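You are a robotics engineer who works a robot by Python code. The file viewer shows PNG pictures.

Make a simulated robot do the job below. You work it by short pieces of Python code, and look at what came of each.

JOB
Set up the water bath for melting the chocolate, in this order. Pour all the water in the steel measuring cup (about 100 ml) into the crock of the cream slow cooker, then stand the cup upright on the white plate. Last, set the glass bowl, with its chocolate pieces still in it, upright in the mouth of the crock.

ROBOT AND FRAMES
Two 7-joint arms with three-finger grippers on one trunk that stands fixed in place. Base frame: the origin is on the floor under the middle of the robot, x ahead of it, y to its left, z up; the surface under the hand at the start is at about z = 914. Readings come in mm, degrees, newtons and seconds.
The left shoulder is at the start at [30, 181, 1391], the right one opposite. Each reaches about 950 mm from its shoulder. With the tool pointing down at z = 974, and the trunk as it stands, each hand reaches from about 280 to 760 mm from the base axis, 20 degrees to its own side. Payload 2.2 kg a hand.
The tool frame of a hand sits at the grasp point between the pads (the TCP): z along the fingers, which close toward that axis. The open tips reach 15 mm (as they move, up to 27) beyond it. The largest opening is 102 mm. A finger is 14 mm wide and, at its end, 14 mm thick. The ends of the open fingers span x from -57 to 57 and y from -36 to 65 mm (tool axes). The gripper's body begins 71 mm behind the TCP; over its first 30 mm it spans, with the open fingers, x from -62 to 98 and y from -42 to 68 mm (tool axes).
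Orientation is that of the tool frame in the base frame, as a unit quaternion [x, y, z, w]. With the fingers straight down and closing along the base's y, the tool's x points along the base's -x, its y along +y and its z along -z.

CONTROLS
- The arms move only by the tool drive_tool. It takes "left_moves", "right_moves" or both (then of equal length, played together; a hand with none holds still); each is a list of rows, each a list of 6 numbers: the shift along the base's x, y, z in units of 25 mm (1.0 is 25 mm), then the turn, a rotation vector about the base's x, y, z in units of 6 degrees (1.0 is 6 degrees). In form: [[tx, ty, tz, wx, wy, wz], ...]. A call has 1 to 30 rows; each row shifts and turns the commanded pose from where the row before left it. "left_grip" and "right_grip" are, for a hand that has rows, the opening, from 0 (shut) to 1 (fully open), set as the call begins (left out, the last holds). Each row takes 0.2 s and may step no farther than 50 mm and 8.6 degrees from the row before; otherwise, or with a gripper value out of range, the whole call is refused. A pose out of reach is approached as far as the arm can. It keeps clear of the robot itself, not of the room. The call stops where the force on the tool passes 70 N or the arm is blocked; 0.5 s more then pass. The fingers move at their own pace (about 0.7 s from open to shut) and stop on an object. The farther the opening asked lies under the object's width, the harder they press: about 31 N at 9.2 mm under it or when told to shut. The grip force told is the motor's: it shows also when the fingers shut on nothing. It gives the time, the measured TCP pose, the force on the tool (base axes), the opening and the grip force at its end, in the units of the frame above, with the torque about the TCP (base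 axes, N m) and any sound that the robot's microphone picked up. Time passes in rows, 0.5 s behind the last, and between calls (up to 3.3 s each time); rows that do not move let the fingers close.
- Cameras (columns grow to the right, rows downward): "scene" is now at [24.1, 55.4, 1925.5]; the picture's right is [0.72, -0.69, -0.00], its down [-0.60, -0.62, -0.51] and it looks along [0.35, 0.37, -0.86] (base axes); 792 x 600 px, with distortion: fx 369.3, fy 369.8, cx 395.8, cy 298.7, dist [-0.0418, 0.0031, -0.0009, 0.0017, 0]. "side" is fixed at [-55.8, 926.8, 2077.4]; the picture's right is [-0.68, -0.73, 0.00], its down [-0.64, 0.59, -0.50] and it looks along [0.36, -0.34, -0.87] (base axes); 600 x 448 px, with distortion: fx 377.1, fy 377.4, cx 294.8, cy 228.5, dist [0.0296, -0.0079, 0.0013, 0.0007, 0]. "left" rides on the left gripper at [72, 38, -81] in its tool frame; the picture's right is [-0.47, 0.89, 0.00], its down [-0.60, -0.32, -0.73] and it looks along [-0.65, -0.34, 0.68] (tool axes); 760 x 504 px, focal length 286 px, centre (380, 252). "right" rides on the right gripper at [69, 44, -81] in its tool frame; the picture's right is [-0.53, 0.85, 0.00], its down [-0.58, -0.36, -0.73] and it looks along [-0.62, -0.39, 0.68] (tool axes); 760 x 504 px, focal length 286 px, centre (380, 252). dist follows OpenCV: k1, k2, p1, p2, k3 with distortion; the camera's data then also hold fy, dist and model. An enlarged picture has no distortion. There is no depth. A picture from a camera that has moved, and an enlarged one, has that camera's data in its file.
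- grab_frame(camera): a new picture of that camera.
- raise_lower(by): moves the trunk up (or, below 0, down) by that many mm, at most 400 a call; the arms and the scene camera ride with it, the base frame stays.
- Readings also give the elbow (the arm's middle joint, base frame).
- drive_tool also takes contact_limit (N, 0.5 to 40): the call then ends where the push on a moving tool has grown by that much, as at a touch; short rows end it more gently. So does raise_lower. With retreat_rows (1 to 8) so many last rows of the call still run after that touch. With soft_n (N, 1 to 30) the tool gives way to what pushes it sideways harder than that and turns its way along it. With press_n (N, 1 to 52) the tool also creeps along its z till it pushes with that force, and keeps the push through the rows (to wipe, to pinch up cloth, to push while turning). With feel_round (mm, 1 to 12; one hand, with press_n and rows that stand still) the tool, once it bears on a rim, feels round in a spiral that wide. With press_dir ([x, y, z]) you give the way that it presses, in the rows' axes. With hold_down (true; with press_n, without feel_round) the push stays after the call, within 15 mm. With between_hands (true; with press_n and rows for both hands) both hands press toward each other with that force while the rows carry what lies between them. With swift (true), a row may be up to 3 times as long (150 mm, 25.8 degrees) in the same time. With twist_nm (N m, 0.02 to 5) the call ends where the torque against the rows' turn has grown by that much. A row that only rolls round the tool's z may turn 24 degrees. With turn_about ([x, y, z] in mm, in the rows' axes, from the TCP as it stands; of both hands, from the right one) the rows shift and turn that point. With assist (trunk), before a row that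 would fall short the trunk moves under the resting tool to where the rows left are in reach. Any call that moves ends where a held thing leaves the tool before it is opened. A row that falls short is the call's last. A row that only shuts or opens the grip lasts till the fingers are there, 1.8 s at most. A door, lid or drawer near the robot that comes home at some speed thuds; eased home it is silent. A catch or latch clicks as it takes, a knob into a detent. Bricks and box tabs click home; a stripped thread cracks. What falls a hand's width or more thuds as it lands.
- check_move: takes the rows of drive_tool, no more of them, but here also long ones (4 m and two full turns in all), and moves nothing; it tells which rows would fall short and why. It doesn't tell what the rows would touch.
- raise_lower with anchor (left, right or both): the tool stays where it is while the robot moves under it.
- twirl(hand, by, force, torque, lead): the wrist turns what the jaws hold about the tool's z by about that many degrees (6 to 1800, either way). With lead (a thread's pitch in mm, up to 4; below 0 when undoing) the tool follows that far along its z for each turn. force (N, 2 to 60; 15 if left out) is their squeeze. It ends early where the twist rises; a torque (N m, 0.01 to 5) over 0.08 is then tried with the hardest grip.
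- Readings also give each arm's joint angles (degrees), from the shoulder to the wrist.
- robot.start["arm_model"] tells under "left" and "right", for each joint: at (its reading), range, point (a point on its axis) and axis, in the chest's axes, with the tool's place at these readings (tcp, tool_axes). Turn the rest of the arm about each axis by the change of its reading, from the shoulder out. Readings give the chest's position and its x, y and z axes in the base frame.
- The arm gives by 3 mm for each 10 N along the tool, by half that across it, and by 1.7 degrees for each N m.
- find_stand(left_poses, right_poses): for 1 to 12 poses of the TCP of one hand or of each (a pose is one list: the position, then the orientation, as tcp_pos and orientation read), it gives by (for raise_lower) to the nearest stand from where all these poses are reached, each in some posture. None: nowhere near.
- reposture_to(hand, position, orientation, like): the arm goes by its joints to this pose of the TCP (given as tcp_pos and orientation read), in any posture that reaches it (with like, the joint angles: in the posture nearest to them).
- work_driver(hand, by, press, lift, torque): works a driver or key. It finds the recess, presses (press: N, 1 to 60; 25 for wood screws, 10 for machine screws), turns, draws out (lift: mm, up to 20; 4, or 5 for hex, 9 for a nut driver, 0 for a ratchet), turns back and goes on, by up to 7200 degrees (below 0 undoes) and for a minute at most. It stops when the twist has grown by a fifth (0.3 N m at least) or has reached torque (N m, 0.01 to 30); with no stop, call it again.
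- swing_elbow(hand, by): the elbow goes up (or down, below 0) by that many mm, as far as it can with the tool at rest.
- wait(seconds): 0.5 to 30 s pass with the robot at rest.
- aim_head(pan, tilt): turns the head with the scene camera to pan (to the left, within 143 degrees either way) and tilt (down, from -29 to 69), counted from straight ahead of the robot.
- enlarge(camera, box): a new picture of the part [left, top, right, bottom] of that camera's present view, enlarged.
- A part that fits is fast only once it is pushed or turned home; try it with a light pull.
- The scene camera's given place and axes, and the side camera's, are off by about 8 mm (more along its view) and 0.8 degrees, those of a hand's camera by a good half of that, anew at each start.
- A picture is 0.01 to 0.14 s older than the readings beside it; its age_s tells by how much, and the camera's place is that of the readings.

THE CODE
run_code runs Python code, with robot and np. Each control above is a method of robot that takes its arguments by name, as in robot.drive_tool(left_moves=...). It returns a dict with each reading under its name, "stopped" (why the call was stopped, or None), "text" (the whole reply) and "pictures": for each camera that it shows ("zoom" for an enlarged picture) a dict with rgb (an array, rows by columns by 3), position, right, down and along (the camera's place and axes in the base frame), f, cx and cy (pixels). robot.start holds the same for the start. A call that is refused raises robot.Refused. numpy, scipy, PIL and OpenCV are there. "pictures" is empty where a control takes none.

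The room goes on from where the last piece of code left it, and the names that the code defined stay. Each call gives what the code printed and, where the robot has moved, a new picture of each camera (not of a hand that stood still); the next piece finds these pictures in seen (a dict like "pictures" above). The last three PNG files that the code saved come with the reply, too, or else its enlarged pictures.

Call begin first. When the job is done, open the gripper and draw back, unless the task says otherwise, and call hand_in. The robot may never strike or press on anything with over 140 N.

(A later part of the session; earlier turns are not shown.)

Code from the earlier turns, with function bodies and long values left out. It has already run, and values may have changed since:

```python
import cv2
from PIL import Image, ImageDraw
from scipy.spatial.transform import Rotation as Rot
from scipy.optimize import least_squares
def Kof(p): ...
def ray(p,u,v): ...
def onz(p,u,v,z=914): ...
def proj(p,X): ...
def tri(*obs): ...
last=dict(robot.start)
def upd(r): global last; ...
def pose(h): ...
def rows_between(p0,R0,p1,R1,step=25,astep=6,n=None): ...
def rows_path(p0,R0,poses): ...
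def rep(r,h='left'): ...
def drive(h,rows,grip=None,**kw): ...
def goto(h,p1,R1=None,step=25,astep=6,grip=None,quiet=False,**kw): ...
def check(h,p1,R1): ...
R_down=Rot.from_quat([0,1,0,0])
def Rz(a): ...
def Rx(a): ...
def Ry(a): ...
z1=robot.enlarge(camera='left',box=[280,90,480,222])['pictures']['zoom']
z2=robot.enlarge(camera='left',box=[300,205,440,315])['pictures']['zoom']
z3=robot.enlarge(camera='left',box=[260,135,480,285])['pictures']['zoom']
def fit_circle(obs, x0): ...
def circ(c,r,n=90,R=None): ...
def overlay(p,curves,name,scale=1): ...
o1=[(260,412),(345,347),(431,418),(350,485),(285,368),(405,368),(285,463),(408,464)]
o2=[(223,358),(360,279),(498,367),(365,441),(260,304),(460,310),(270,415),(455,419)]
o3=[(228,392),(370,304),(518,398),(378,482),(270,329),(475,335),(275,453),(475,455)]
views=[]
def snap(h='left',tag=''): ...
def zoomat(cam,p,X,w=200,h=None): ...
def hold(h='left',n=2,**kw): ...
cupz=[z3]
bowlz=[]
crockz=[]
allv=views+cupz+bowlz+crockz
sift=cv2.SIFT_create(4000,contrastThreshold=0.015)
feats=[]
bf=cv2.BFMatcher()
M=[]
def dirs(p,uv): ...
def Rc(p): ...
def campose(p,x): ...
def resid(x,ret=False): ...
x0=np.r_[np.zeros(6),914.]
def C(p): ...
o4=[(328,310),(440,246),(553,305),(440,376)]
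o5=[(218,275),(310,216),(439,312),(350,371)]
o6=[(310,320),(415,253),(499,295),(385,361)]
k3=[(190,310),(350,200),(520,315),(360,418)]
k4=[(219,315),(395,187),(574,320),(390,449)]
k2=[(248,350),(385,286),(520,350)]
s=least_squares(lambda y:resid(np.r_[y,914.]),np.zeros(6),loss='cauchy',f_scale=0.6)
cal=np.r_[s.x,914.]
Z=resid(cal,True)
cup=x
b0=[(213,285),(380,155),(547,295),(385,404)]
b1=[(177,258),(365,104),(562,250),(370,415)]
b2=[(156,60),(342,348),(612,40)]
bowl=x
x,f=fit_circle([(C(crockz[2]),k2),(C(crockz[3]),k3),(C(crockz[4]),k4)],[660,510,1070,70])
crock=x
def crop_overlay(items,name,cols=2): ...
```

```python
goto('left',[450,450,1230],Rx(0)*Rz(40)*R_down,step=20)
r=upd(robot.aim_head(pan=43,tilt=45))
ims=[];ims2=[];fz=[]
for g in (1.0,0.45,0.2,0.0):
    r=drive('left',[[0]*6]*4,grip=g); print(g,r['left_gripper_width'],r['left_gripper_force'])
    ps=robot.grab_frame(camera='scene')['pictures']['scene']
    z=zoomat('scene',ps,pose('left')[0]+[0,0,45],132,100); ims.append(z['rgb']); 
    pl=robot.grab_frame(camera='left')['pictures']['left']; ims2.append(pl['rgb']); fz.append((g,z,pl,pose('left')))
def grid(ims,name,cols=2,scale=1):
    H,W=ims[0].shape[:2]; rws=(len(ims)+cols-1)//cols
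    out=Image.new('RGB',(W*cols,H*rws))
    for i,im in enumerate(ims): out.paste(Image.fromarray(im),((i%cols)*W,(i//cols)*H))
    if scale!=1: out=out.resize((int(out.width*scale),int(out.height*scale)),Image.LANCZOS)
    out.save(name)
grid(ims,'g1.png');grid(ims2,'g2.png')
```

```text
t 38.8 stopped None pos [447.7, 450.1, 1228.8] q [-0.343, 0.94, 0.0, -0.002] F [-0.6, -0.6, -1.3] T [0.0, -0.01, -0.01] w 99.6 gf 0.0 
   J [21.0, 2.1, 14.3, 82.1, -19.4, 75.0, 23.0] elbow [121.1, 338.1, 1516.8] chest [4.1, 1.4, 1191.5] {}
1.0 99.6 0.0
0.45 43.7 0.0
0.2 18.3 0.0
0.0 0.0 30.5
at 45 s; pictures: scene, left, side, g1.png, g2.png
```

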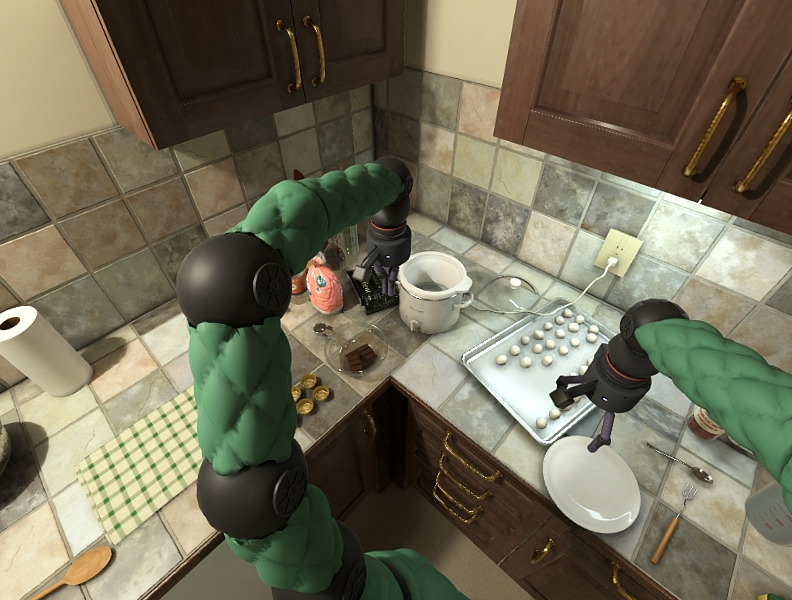

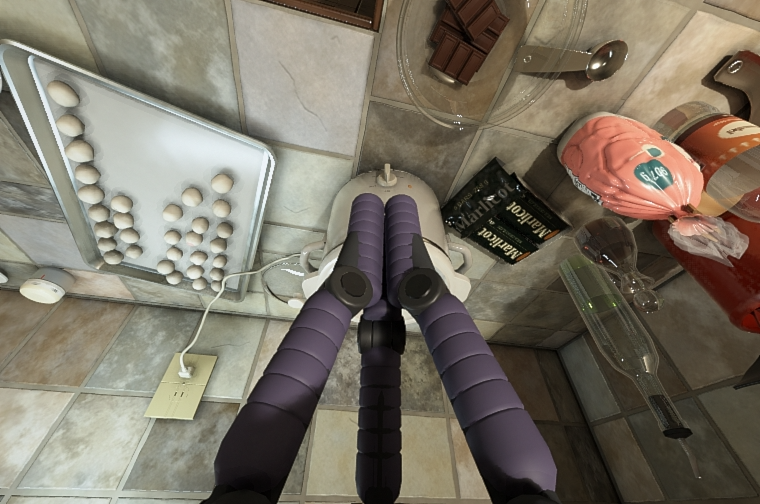

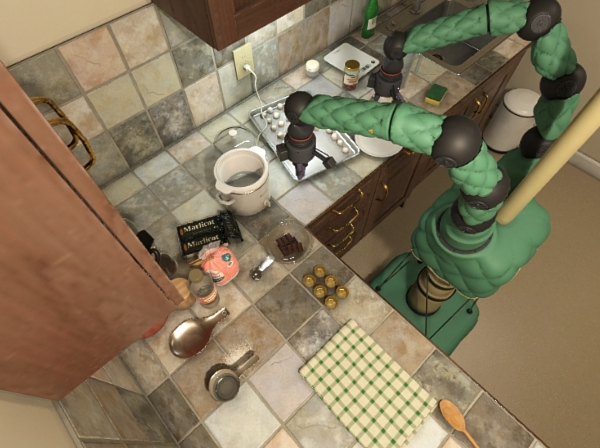

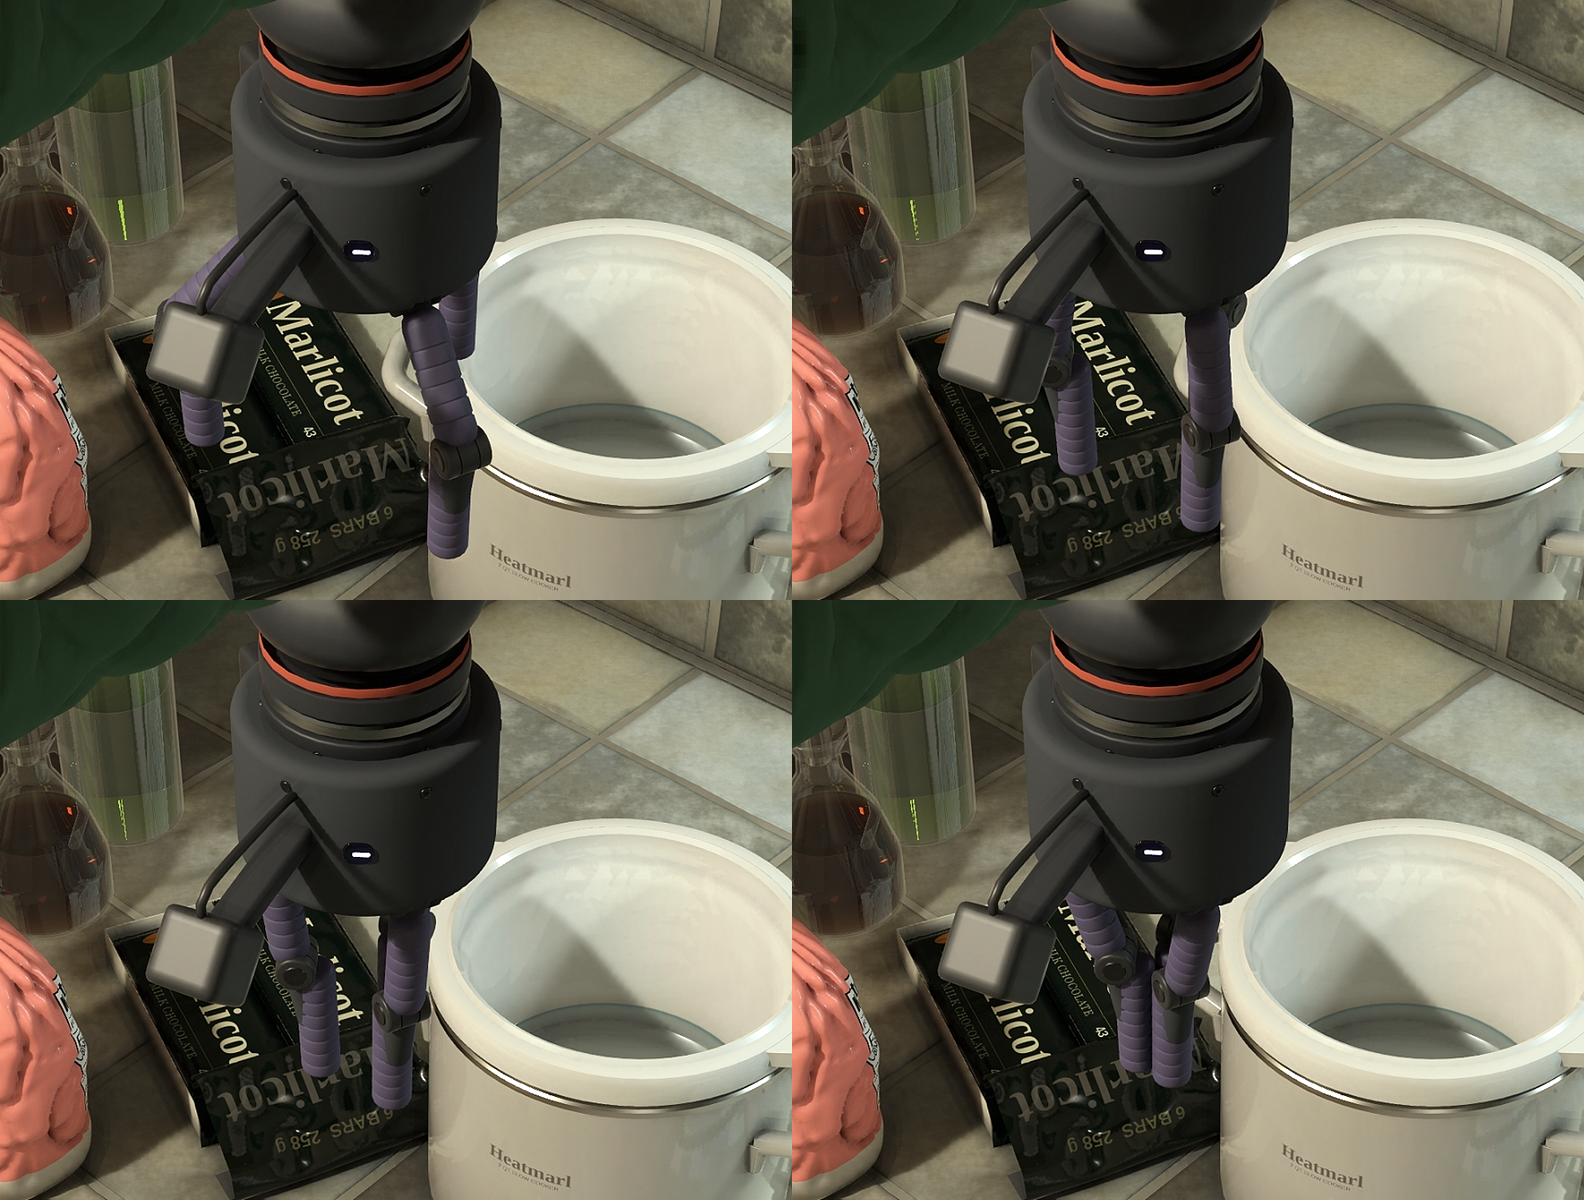

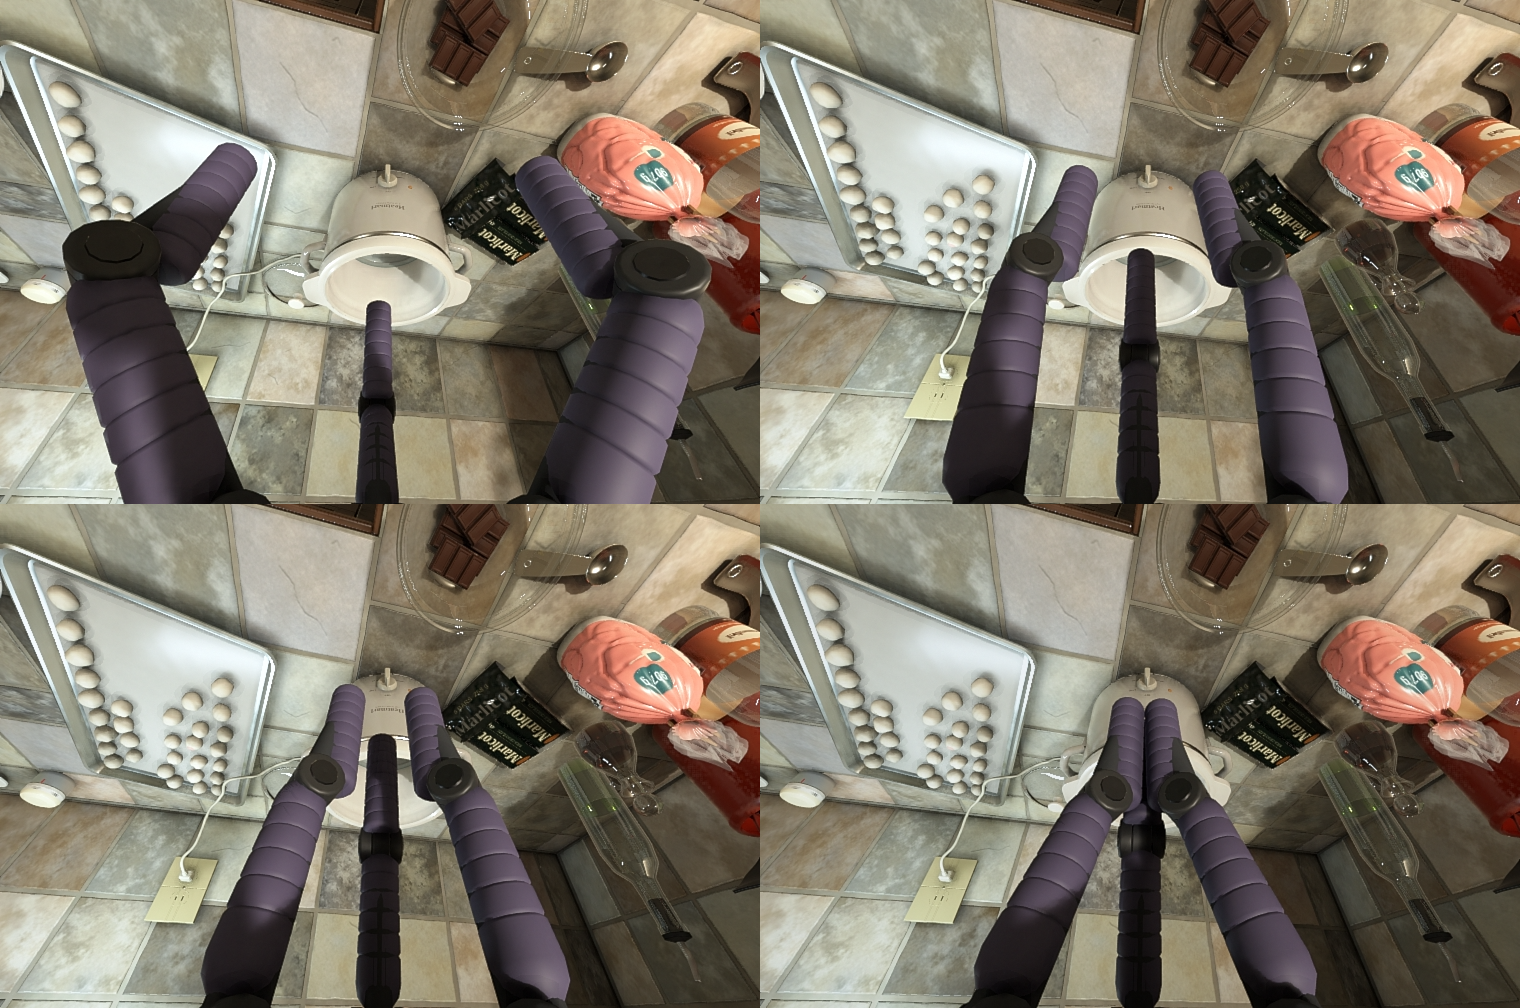

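```python
hy=-2.0
Rg=Rz(hy)*Rx(15)*Rz(150)*R_down
hc=np.array([197.7,887,968.5]); hx=Rz(hy).apply([1,0,0])
pg=hc-5.5*hx
zt=Rg.apply([0,0,1])
print(pg,zt, check('left',pg,Rg))
goto('left',[230,680,1170],Rz(110)*R_down,step=25,grip=0.52)
goto('left',pg-zt*90,Rg,step=20)
hold()
goto('left',pg-zt*50,Rg,step=8); r=hold(); rep(r)
def fingers(h='left',w=None,p=None,R=None,z0=-20,z1=26):
    if p is None: p,R=pose(h)
    if w is None: w=last[h+'_gripper_width']
    d=w/2+8.08; out=[]
    for a in (90,210,330):
        c=np.array([d*np.cos(np.radians(a)),d*np.sin(np.radians(a)),0])
        out.append(p+R.apply(np.array([c+[0,0,z] for z in np.linspace(z0,z1,12)])))
    return out
pl=snap()
zz=zoomat('left',pl,hc+[0,25,0],400)
hl=np.array([[207,856.5,966.5],[186.3,857,967],[211.2,928.3,970.3],[187.2,928.8,970.1]])
overlay(C(zz),[circ(cup[:3],cup[3]),hl]+fingers()+[np.vstack([circ(f[5],7,16) for f in fingers(p=pg,R=Rg)])],'o1.png',1.5)
```

```text
[192.203 887.192 968.5  ] [ 0.009  0.259 -0.966] every row is in reach
t 48.6 stopped None pos [229.6, 677.0, 1172.0] q [0.817, -0.577, 0.004, 0.002] F [-0.7, 0.1, 0.1] T [0.0, -0.01, 0.04] w 51.2 gf 0.0 
   J [63.7, 1.4, 14.1, 79.3, -9.0, 67.4, 48.2] elbow [71.3, 376.9, 1499.6] chest [2.1, 2.0, 1191.6] {}
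t 51.5 stopped None pos [190.3, 866.6, 1054.3] q [0.954, -0.271, -0.035, -0.125] F [0.2, -0.5, -0.4] T [0.02, -0.03, 0.03] w 51.2 gf 0.1 
   J [74.2, 26.3, 12.8, 56.3, -11.5, 51.0, 78.7] elbow [94.6, 489.1, 1388.8] chest [2.5, 2.6, 1192.0] {}
t 53.6 stopped None pos [190.8, 872.8, 1016.3] q [0.953, -0.274, -0.034, -0.128] F [0.9, 0.2, -0.3] T [-0.03, 0.01, 0.0] w 51.2 gf 0.1 
   J [74.7, 29.5, 13.8, 55.2, -11.3, 47.6, 78.1] elbow [94.3, 500.1, 1368.7] chest [2.5, 2.6, 1192.0] {}
t 54.1 stopped None pos [190.9, 872.8, 1016.3] q [0.953, -0.274, -0.034, -0.128] F [-0.2, 0.2, -0.9] T [0.01, -0.01, 0.0] w 51.2 gf 0.0 
   J [74.7, 29.5, 13.8, 55.2, -11.3, 47.6, 78.1] elbow [94.3, 500.1, 1368.7] chest [2.5, 2.6, 1192.0] {}
at 54 s; pictures: scene, left, side, o1.png
```

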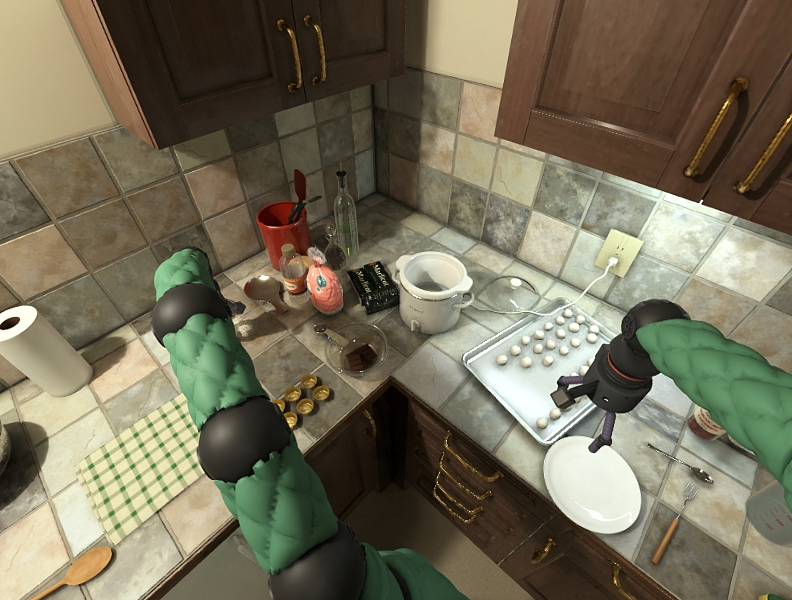

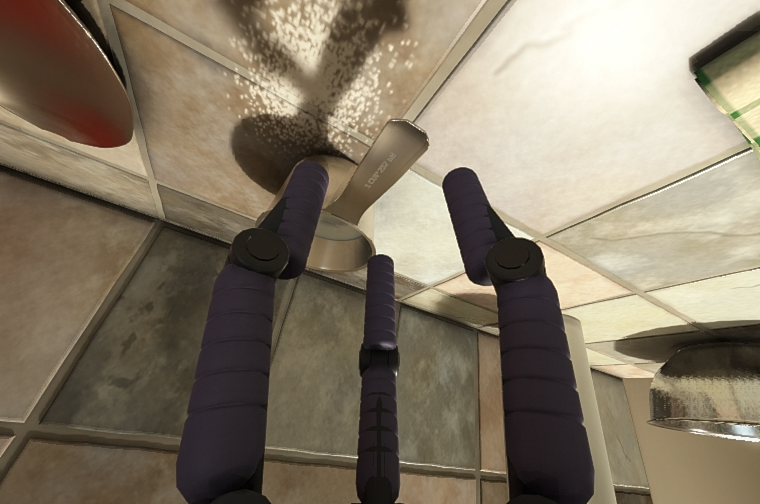

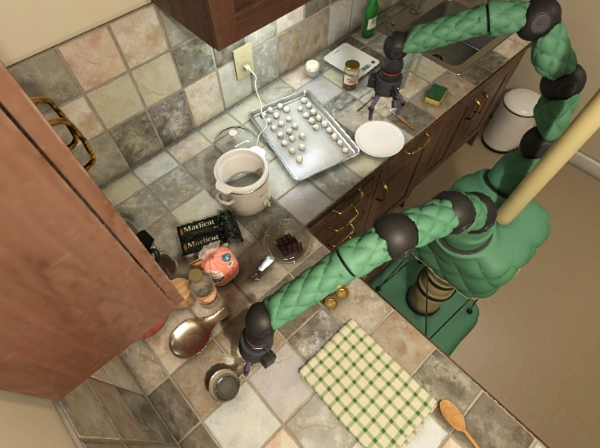

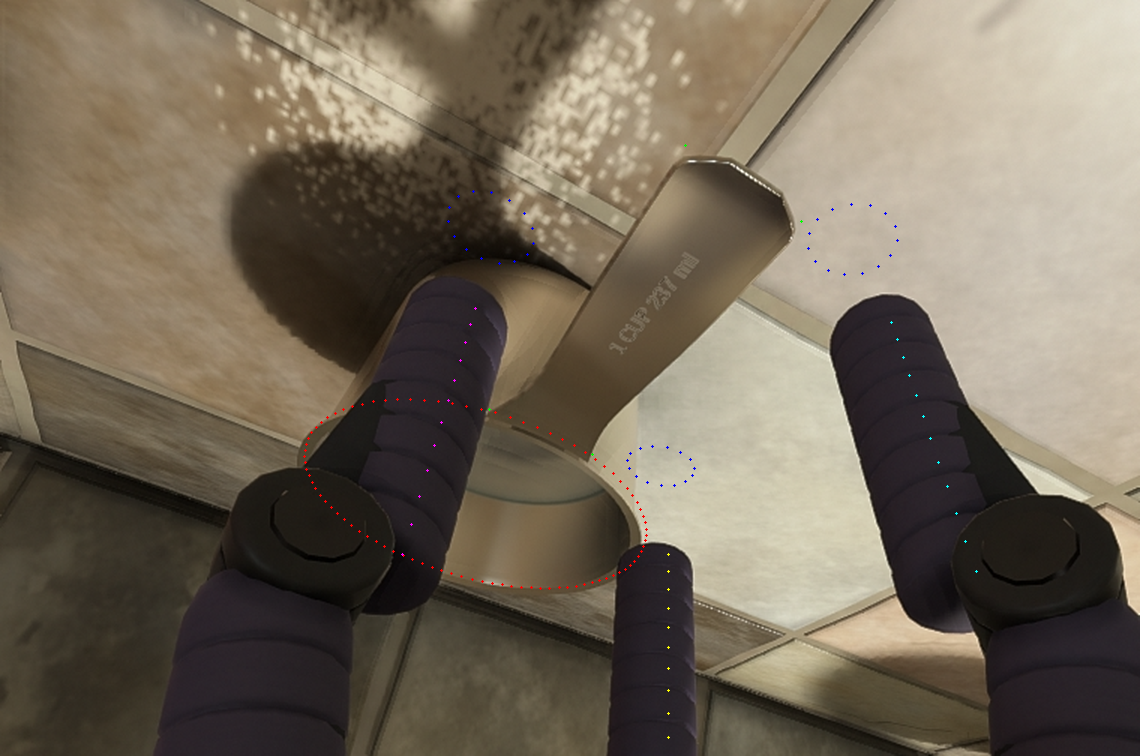

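```python
cal_b=cal.copy(); cal=cal_b.copy(); cal[0]+=2.2
q=C(zz)
for n,(u,v),z in [('tip +x',(673,168),967),('tip -x',(794,236),967),('root +x',(493,410),970),('root -x',(592,458),970),('mid +x',(590,297),969),('mid -x',(680,360),969),('tipend',(745,168),967)]:
    print(n,onz(q,u/1.5,v/1.5,z))
print(tri((C(z2),299,86),(C(z3),299,60),(C(cupz[1]),185,171),(q,673/1.5,168/1.5)))
print(tri((C(z2),383,89),(C(z3),399,62),(C(cupz[2]),542,137),(q,794/1.5,236/1.5)))
overlay(C(zz),[circ(cup[:3],cup[3]),hl]+fingers()+[np.vstack([circ(f[5],7,16) for f in fingers(p=pg,R=Rg)])],'o1.png',1.5)
```

```text
tip +x [204.962 859.034 967.   ]
tip -x [183.831 858.476 967.   ]
root +x [208.595 927.135 970.   ]
root -x [184.847 928.946 970.   ]
mid +x [204.891 887.108 969.   ]
mid -x [184.747 890.989 969.   ]
tipend [196.483 853.151 967.   ]
(array([205.096, 857.677, 966.091]), [0.5, 1.0, 0.3, 1.6])
(array([184.314, 857.053, 967.304]), [1.0, 0.3, 1.9, 1.0])
at 54 s; pictures: o1.png
```

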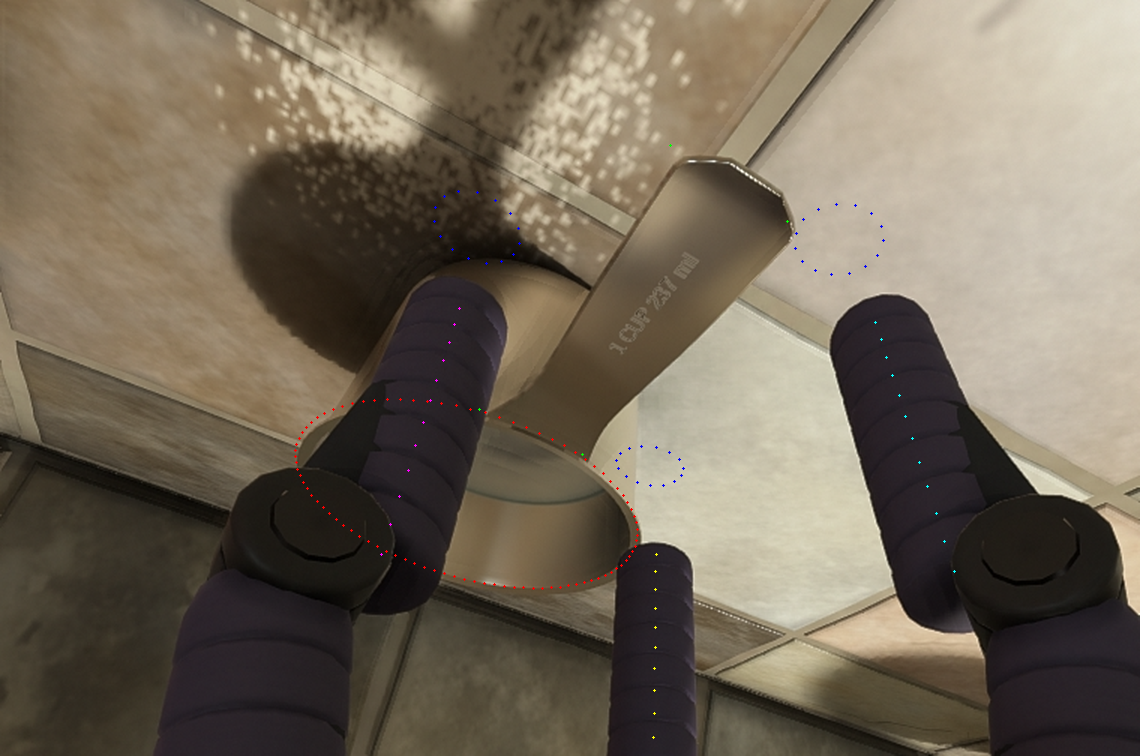

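```python
pg=np.array([189.3,888.5,968.5])
goto('left',pg-zt*35,Rg,step=5,contact_limit=4)
goto('left',pg,Rg,step=5,contact_limit=4)
r=hold(); rep(r)
p,R=pose('left')
if np.linalg.norm(p-pg)>0.8: goto('left',pg,Rg,step=3,contact_limit=4)
pa=snap()
for g in (0.38,0.32):
    r=hold(n=3,grip=g); rep(r)
pb=snap()
grid([pa['rgb'],pb['rgb']],'g1.png')
```

```text
t 55.5 stopped None pos [189.5, 878.9, 1004.6] q [0.953, -0.274, -0.031, -0.125] F [0.2, 0.2, 0.1] T [0.0, -0.02, -0.01] w 51.2 gf 0.1 
   J [75.3, 32.1, 13.1, 53.1, -10.3, 47.9, 77.1] elbow [98.4, 507.6, 1356.3] chest [2.5, 2.7, 1192.0] {}
t 57.5 stopped None pos [189.3, 889.5, 966.6] q [0.953, -0.274, -0.028, -0.128] F [-0.7, 0.6, 0.2] T [0.0, -0.01, 0.01] w 51.2 gf 0.1 
   J [75.9, 36.8, 13.0, 50.0, -9.9, 46.0, 76.5] elbow [95.5, 520.0, 1327.7] chest [2.5, 2.8, 1192.0] {}
t 58.0 stopped None pos [189.3, 889.6, 966.7] q [0.953, -0.274, -0.028, -0.128] F [-0.2, 0.3, 0.3] T [0.0, 0.01, 0.01] w 51.2 gf 0.2 
   J [75.9, 36.8, 13.0, 50.0, -9.9, 46.0, 76.5] elbow [95.5, 520.0, 1327.7] chest [2.5, 2.7, 1192.0] {}
t 58.8 stopped None pos [188.3, 890.7, 967.4] q [0.953, -0.271, -0.032, -0.129] F [-0.2, -0.6, -0.5] T [0.0, -0.02, -0.02] w 51.2 gf 0.1 
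   J [75.7, 36.5, 13.1, 50.2, -10.8, 45.9, 77.5] elbow [95.0, 519.6, 1331.8] chest [2.5, 2.7, 1192.0] {}
t 60.0 stopped None pos [188.5, 890.4, 967.3] q [0.953, -0.271, -0.033, -0.129] F [0.1, 1.0, 0.6] T [0.02, 0.04, -0.01] w 36.3 gf 0.1 
   J [75.7, 36.6, 13.1, 50.2, -10.8, 46.0, 77.6] elbow [99.5, 520.7, 1328.2] chest [2.5, 2.7, 1192.0] {}
t 61.2 stopped None pos [188.3, 890.8, 967.2] q [0.954, -0.271, -0.034, -0.126] F [0.8, -0.5, 0.5] T [-0.02, 0.0, 0.01] w 30.7 gf 0.4 
   J [75.7, 36.8, 13.0, 49.9, -10.9, 46.3, 77.6] elbow [96.5, 520.4, 1327.0] chest [2.6, 2.7, 1192.0] {}
at 61 s; pictures: scene, left, side, g1.png
```

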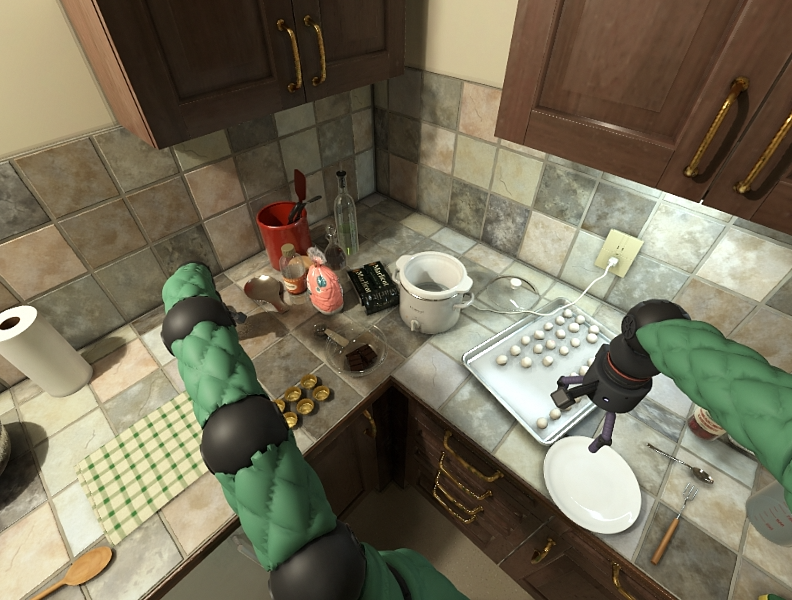

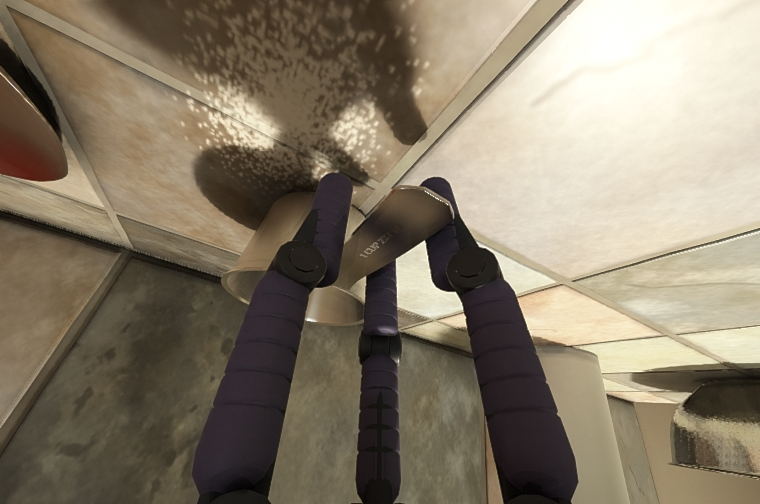

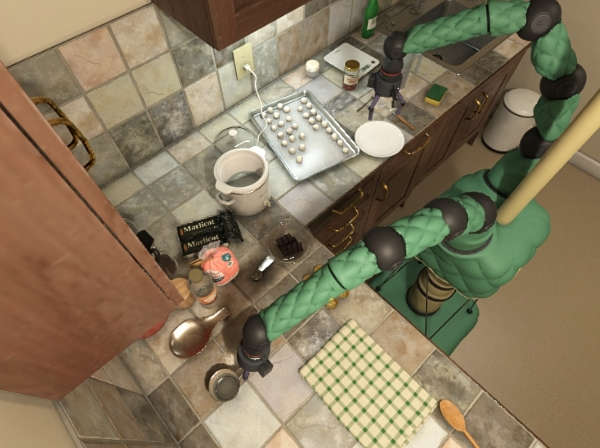

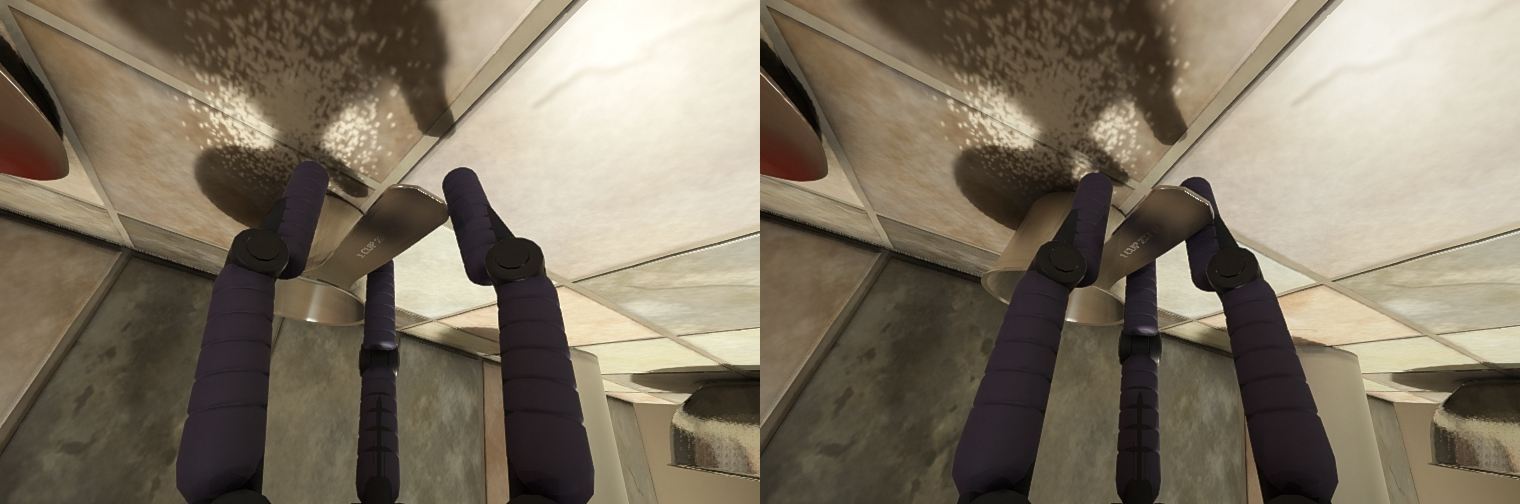

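```python
r=hold(n=4,grip=0.24); rep(r)
r=hold(n=4,grip=0.1); rep(r)
box=[200,150,480,336]
za=robot.enlarge(camera='left',box=box)['pictures']['zoom']; pose_grasp=pose('left')
r=drive('left',[[0,0,0.12,0,0,0]]*5+[[0]*6]*3); rep(r)
zb=robot.enlarge(camera='left',box=box)['pictures']['zoom']
r=upd(robot.wait(seconds=4)); rep(r)
zc2=robot.enlarge(camera='left',box=box)['pictures']['zoom']
grid([za['rgb'],zb['rgb'],zc2['rgb']],'g1.png')
```

```text
t 62.6 stopped None pos [188.7, 890.4, 967.2] q [0.954, -0.271, -0.034, -0.127] F [0.4, -0.1, -0.6] T [0.02, 0.03, 0.03] w 28.9 gf 20.5 
   J [75.6, 36.8, 13.0, 50.0, -11.0, 46.3, 77.8] elbow [98.5, 519.3, 1327.3] chest [2.5, 2.7, 1192.0] {}
t 63.6 stopped None pos [188.6, 890.4, 967.2] q [0.953, -0.271, -0.034, -0.128] F [1.2, 0.8, 0.6] T [0.04, -0.02, -0.02] w 28.3 gf 30.1 
   J [75.7, 36.6, 13.1, 50.2, -10.9, 46.0, 77.6] elbow [98.5, 519.3, 1327.3] chest [2.6, 2.7, 1192.0] {}
t 65.7 stopped None pos [189.3, 889.4, 982.8] q [0.953, -0.271, -0.034, -0.128] F [1.0, -0.7, 0.2] T [0.01, -0.02, 0.01] w 31.7 gf 0.1 
   J [75.5, 35.6, 12.7, 50.4, -10.9, 47.3, 77.7] elbow [99.3, 516.6, 1335.2] chest [2.5, 2.8, 1192.0] {}
t 70.2 stopped None pos [189.4, 889.4, 982.9] q [0.953, -0.271, -0.034, -0.128] F [1.6, 1.1, -0.1] T [0.04, 0.01, -0.01] w 30.0 gf 30.9 
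   J [75.5, 35.5, 12.7, 50.4, -10.9, 47.2, 77.6] elbow [97.6, 511.9, 1334.9] chest [2.6, 2.7, 1192.0] {}
at 70 s; pictures: scene, left, side, g1.png
```

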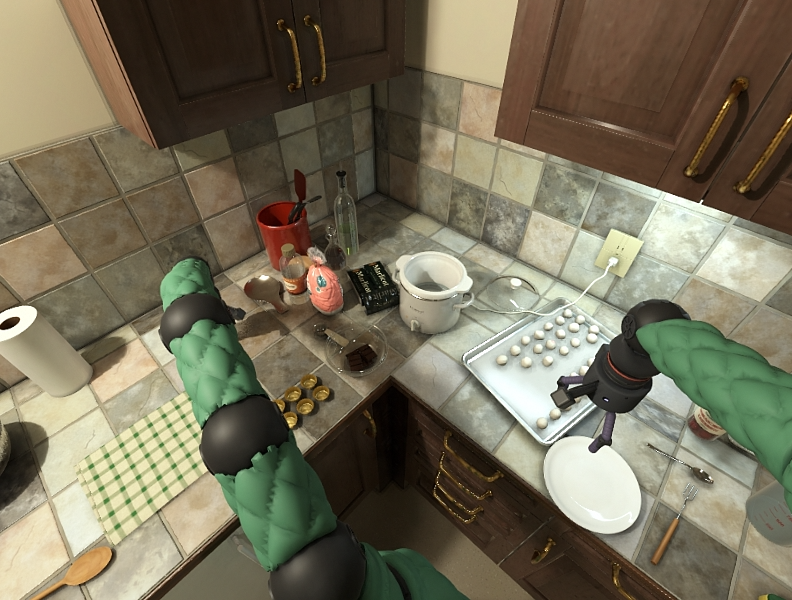

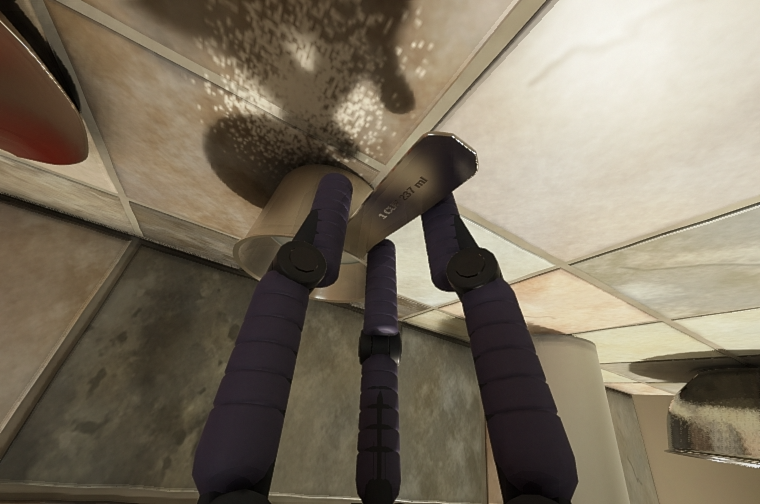

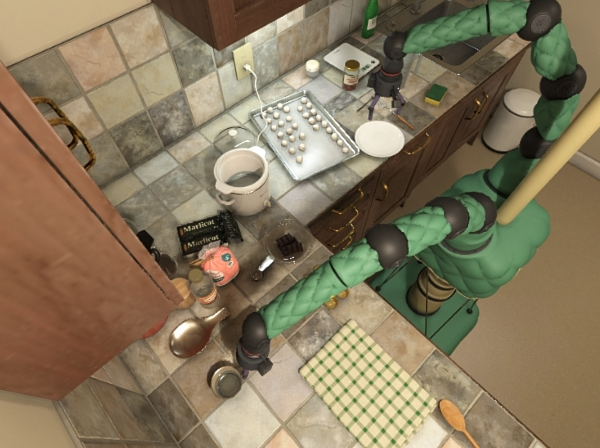

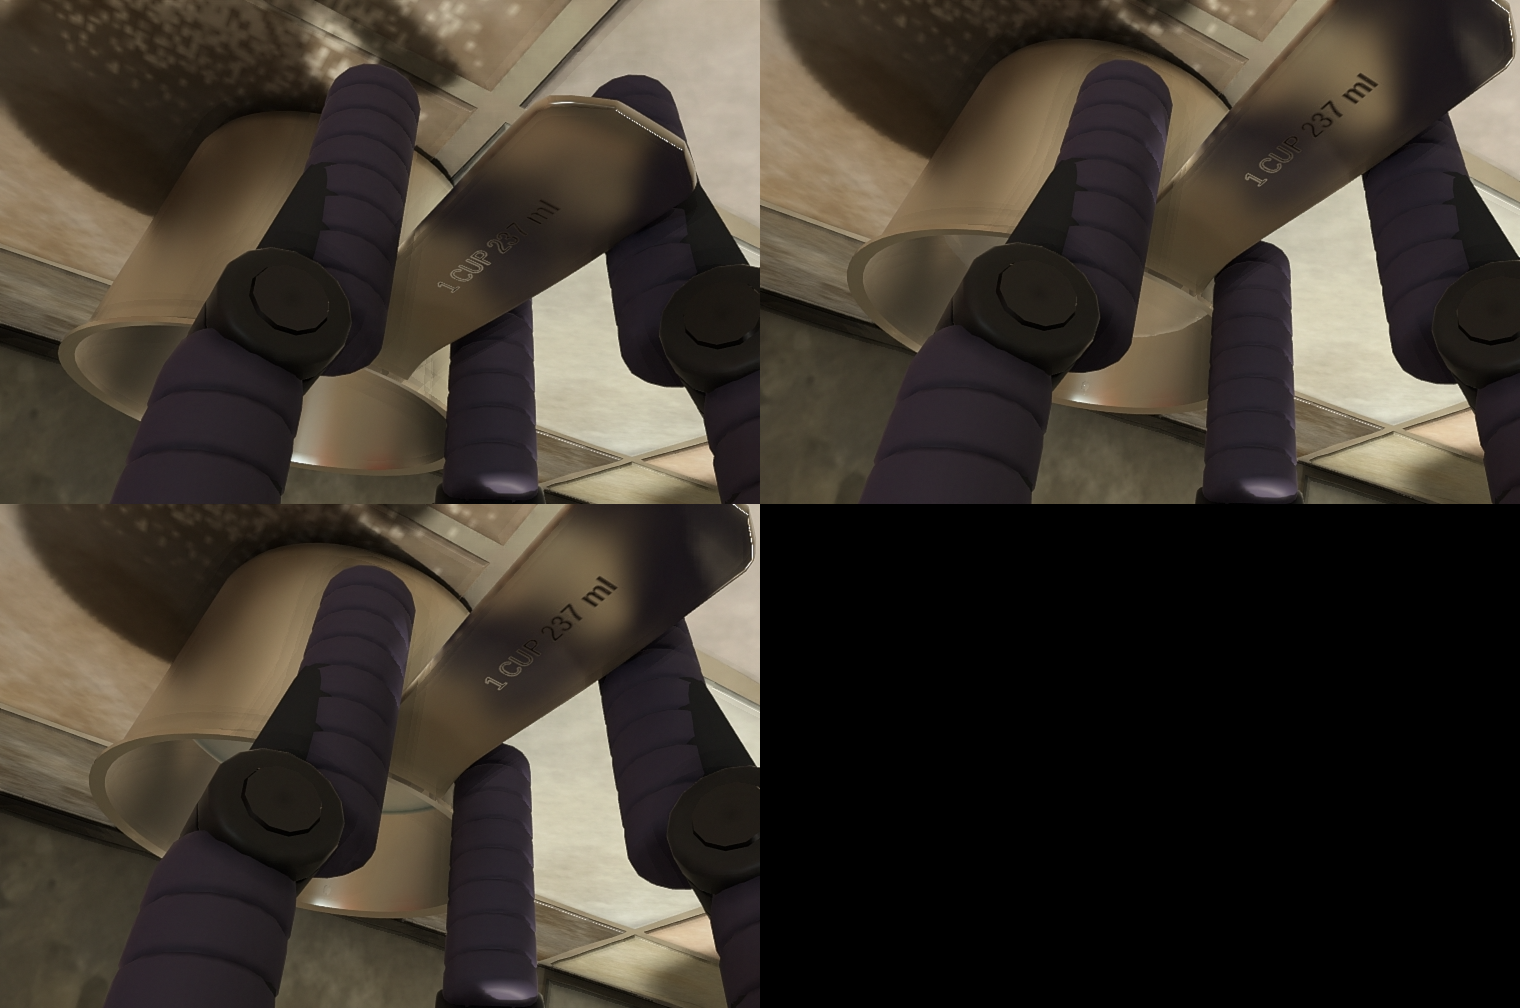

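```python
print(r['text'])
for i in range(3):
    r=hold(n=2); rep(r)
print(r['text'])
pl=snap()
zz=robot.enlarge(camera='left',box=[190,110,510,322])['pictures']['zoom']
overlay(C(zz),[circ(cup[:3]+[-2,0,0],cup[3]),hl+[-2,0,0]]+fingers(),'o1.png',1.5)
zs2=robot.enlarge(camera='side',box=[185,325,285,405])['pictures']['zoom']
Image.fromarray(zs2['rgb']).save('s.png')
```

```text
t: 70.2
left_tcp_pos: [189.4, 889.4, 982.9]
left_orientation: [0.953, -0.271, -0.034, -0.128]
left_contact_force: [1.6, 1.1, -0.1]
left_mean force: [0.79, 0.25, 0.26]
left_wrist_torque: [0.04, 0.01, -0.01]
left_gripper_width: 30.0
left_gripper_force: 30.9
left_joint angles: [75.5, 35.5, 12.7, 50.4, -10.9, 47.2, 77.6]
left_elbow: [97.6, 511.9, 1334.9]
right_tcp_pos: [495.2, 15.6, 1160.6]
right_orientation: [0.0, 1.0, -0.001, -0.001]
right_contact_force: [-0.5, -0.6, -0.1]
right_mean force: [-0.06, -0.01, -0.12]
right_wrist_torque: [0.02, 0.02, 0.0]
right_gripper_width: 99.6
right_gripper_force: 0.1
right_joint angles: [-28.5, 21.5, 20.5, 83.3, -19.2, 65.8, 38.2]
right_elbow: [226.0, -177.9, 1497.0]
trunk travel left (down, up): [-275.0, 265.0]
chest position: [2.6, 2.7, 1192.0]
chest axes: [[1.0, 0.0, -0.0023], [0.0, 1.0, -0.0027], [0.0023, 0.0027, 1.0]]
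head pan, tilt: [43.1, 45.1]
t 70.7 stopped None pos [189.4, 889.4, 982.9] q [0.953, -0.271, -0.034, -0.128] F [0.6, 0.0, -0.1] T [0.03, 0.02, -0.06] w 30.0 gf 30.8 
   J [75.5, 35.5, 12.7, 50.4, -10.9, 47.2, 77.6] elbow [97.6, 511.9, 1334.9] chest [2.6, 2.7, 1192.0] {}
t 71.2 stopped None pos [189.4, 889.4, 982.9] q [0.953, -0.271, -0.034, -0.128] F [1.1, -0.5, 1.4] T [0.04, -0.01, -0.04] w 30.0 gf 31.0 
   J [75.5, 35.5, 12.7, 50.4, -10.9, 47.2, 77.6] elbow [97.6, 511.9, 1334.9] chest [2.6, 2.7, 1192.0] {}
t 71.7 stopped None pos [189.4, 889.4, 982.9] q [0.953, -0.271, -0.034, -0.128] F [-0.3, -1.0, 0.6] T [0.05, 0.01, -0.06] w 30.0 gf 30.6 
   J [75.5, 35.5, 12.7, 50.4, -10.9, 47.2, 77.6] elbow [97.6, 511.9, 1334.9] chest [2.6, 2.7, 1192.0] {}
t: 71.7
left_tcp_pos: [189.4, 889.4, 982.9]
left_orientation: [0.953, -0.271, -0.034, -0.128]
left_contact_force: [-0.3, -1.0, 0.6]
left_mean force: [0.75, 0.6, 0.44]
left_wrist_torque: [0.05, 0.01, -0.06]
left_gripper_width: 30.0
left_gripper_force: 30.6
left_joint angles: [75.5, 35.5, 12.7, 50.4, -10.9, 47.2, 77.6]
left_elbow: [97.6, 511.9, 1334.9]
right_tcp_pos: [495.3, 15.6, 1160.6]
right_orientation: [0.0, 1.0, -0.001, -0.001]
right_contact_force: [0.8, -0.2, 0.3]
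right_mean force: [-0.11, -0.1, 0.28]
right_wrist_torque: [-0.01, -0.01, 0.0]
right_gripper_width: 99.6
right_gripper_force: 0.0
right_joint angles: [-28.5, 21.5, 20.5, 83.3, -19.2, 65.8, 38.2]
right_elbow: [226.0, -177.9, 1497.0]
left joints allow a turn about the tool's z of: [250.0, -90.0]
trunk travel left (down, up): [-275.0, 265.0]
chest position: [2.6, 2.7, 1192.0]
chest axes: [[1.0, 0.0, -0.0023], [0.0, 1.0, -0.0027], [0.0023, 0.0027, 1.0]]
head pan, tilt: [43.1, 45.1]
at 72 s; pictures: scene, side, o1.png, s.png
```

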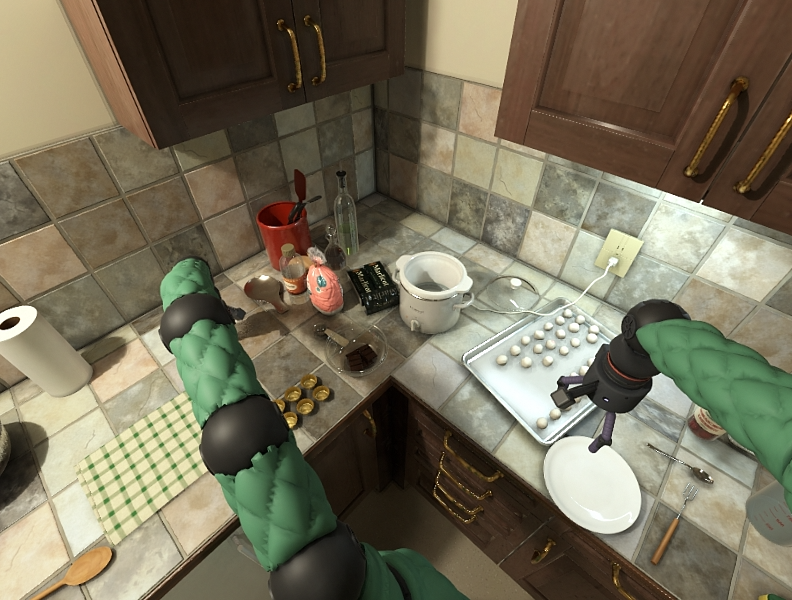

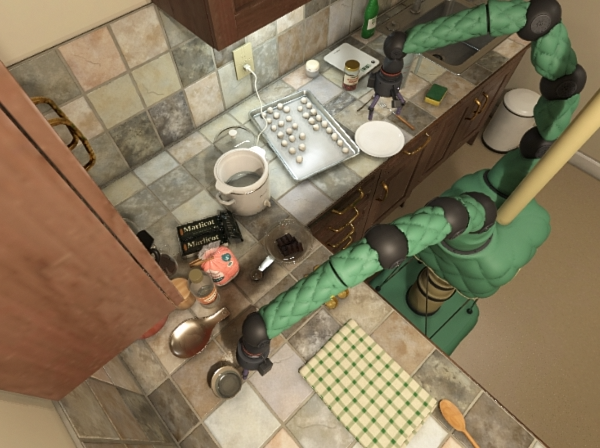

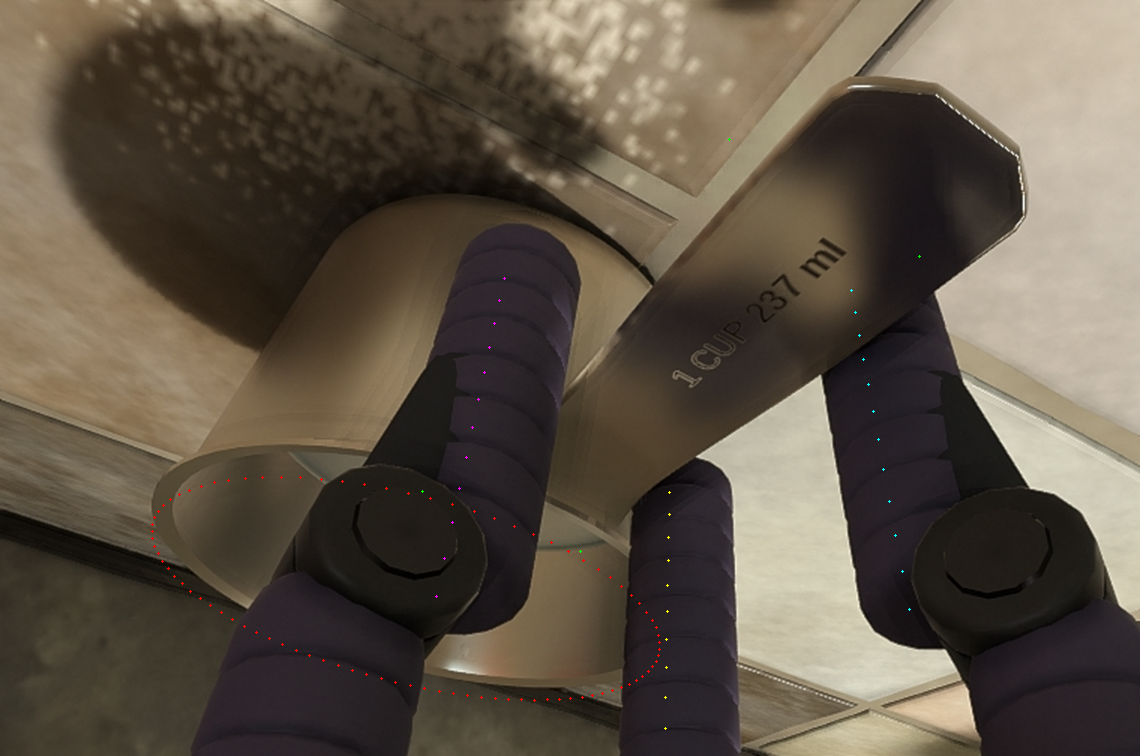

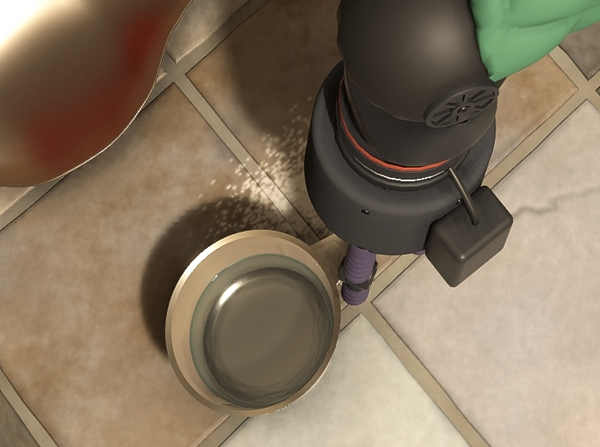

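```python
r=hold(n=4,grip=0.5); rep(r)
p,R=pose('left')
goto('left',p-zt*30,Rg,step=8); hold()
pl=snap()
zz=zoomat('left',pl,hc+[0,20,0],400)
overlay(C(zz),[circ(cup[:3]+[-2,0,0],cup[3]),hl+[-2,0,0]]+fingers(),'o1.png',1.5)
```

```text
t 73.1 stopped None pos [189.0, 889.3, 982.8] q [0.953, -0.272, -0.034, -0.128] F [-0.9, 0.3, -0.1] T [0.0, -0.03, 0.02] w 49.1 gf 0.0 
   J [75.5, 35.5, 12.7, 50.4, -10.9, 47.3, 77.6] elbow [97.6, 511.9, 1334.9] chest [2.5, 2.7, 1192.0] {}
t 75.1 stopped None pos [190.1, 882.3, 1012.1] q [0.954, -0.272, -0.03, -0.124] F [-0.7, -0.4, 0.1] T [0.0, -0.01, 0.01] w 49.1 gf 0.1 
   J [75.2, 32.1, 12.5, 52.4, -10.3, 49.2, 77.3] elbow [97.6, 506.3, 1355.1] chest [2.5, 2.7, 1192.0] {}
at 76 s; pictures: scene, left, side, o1.png
```

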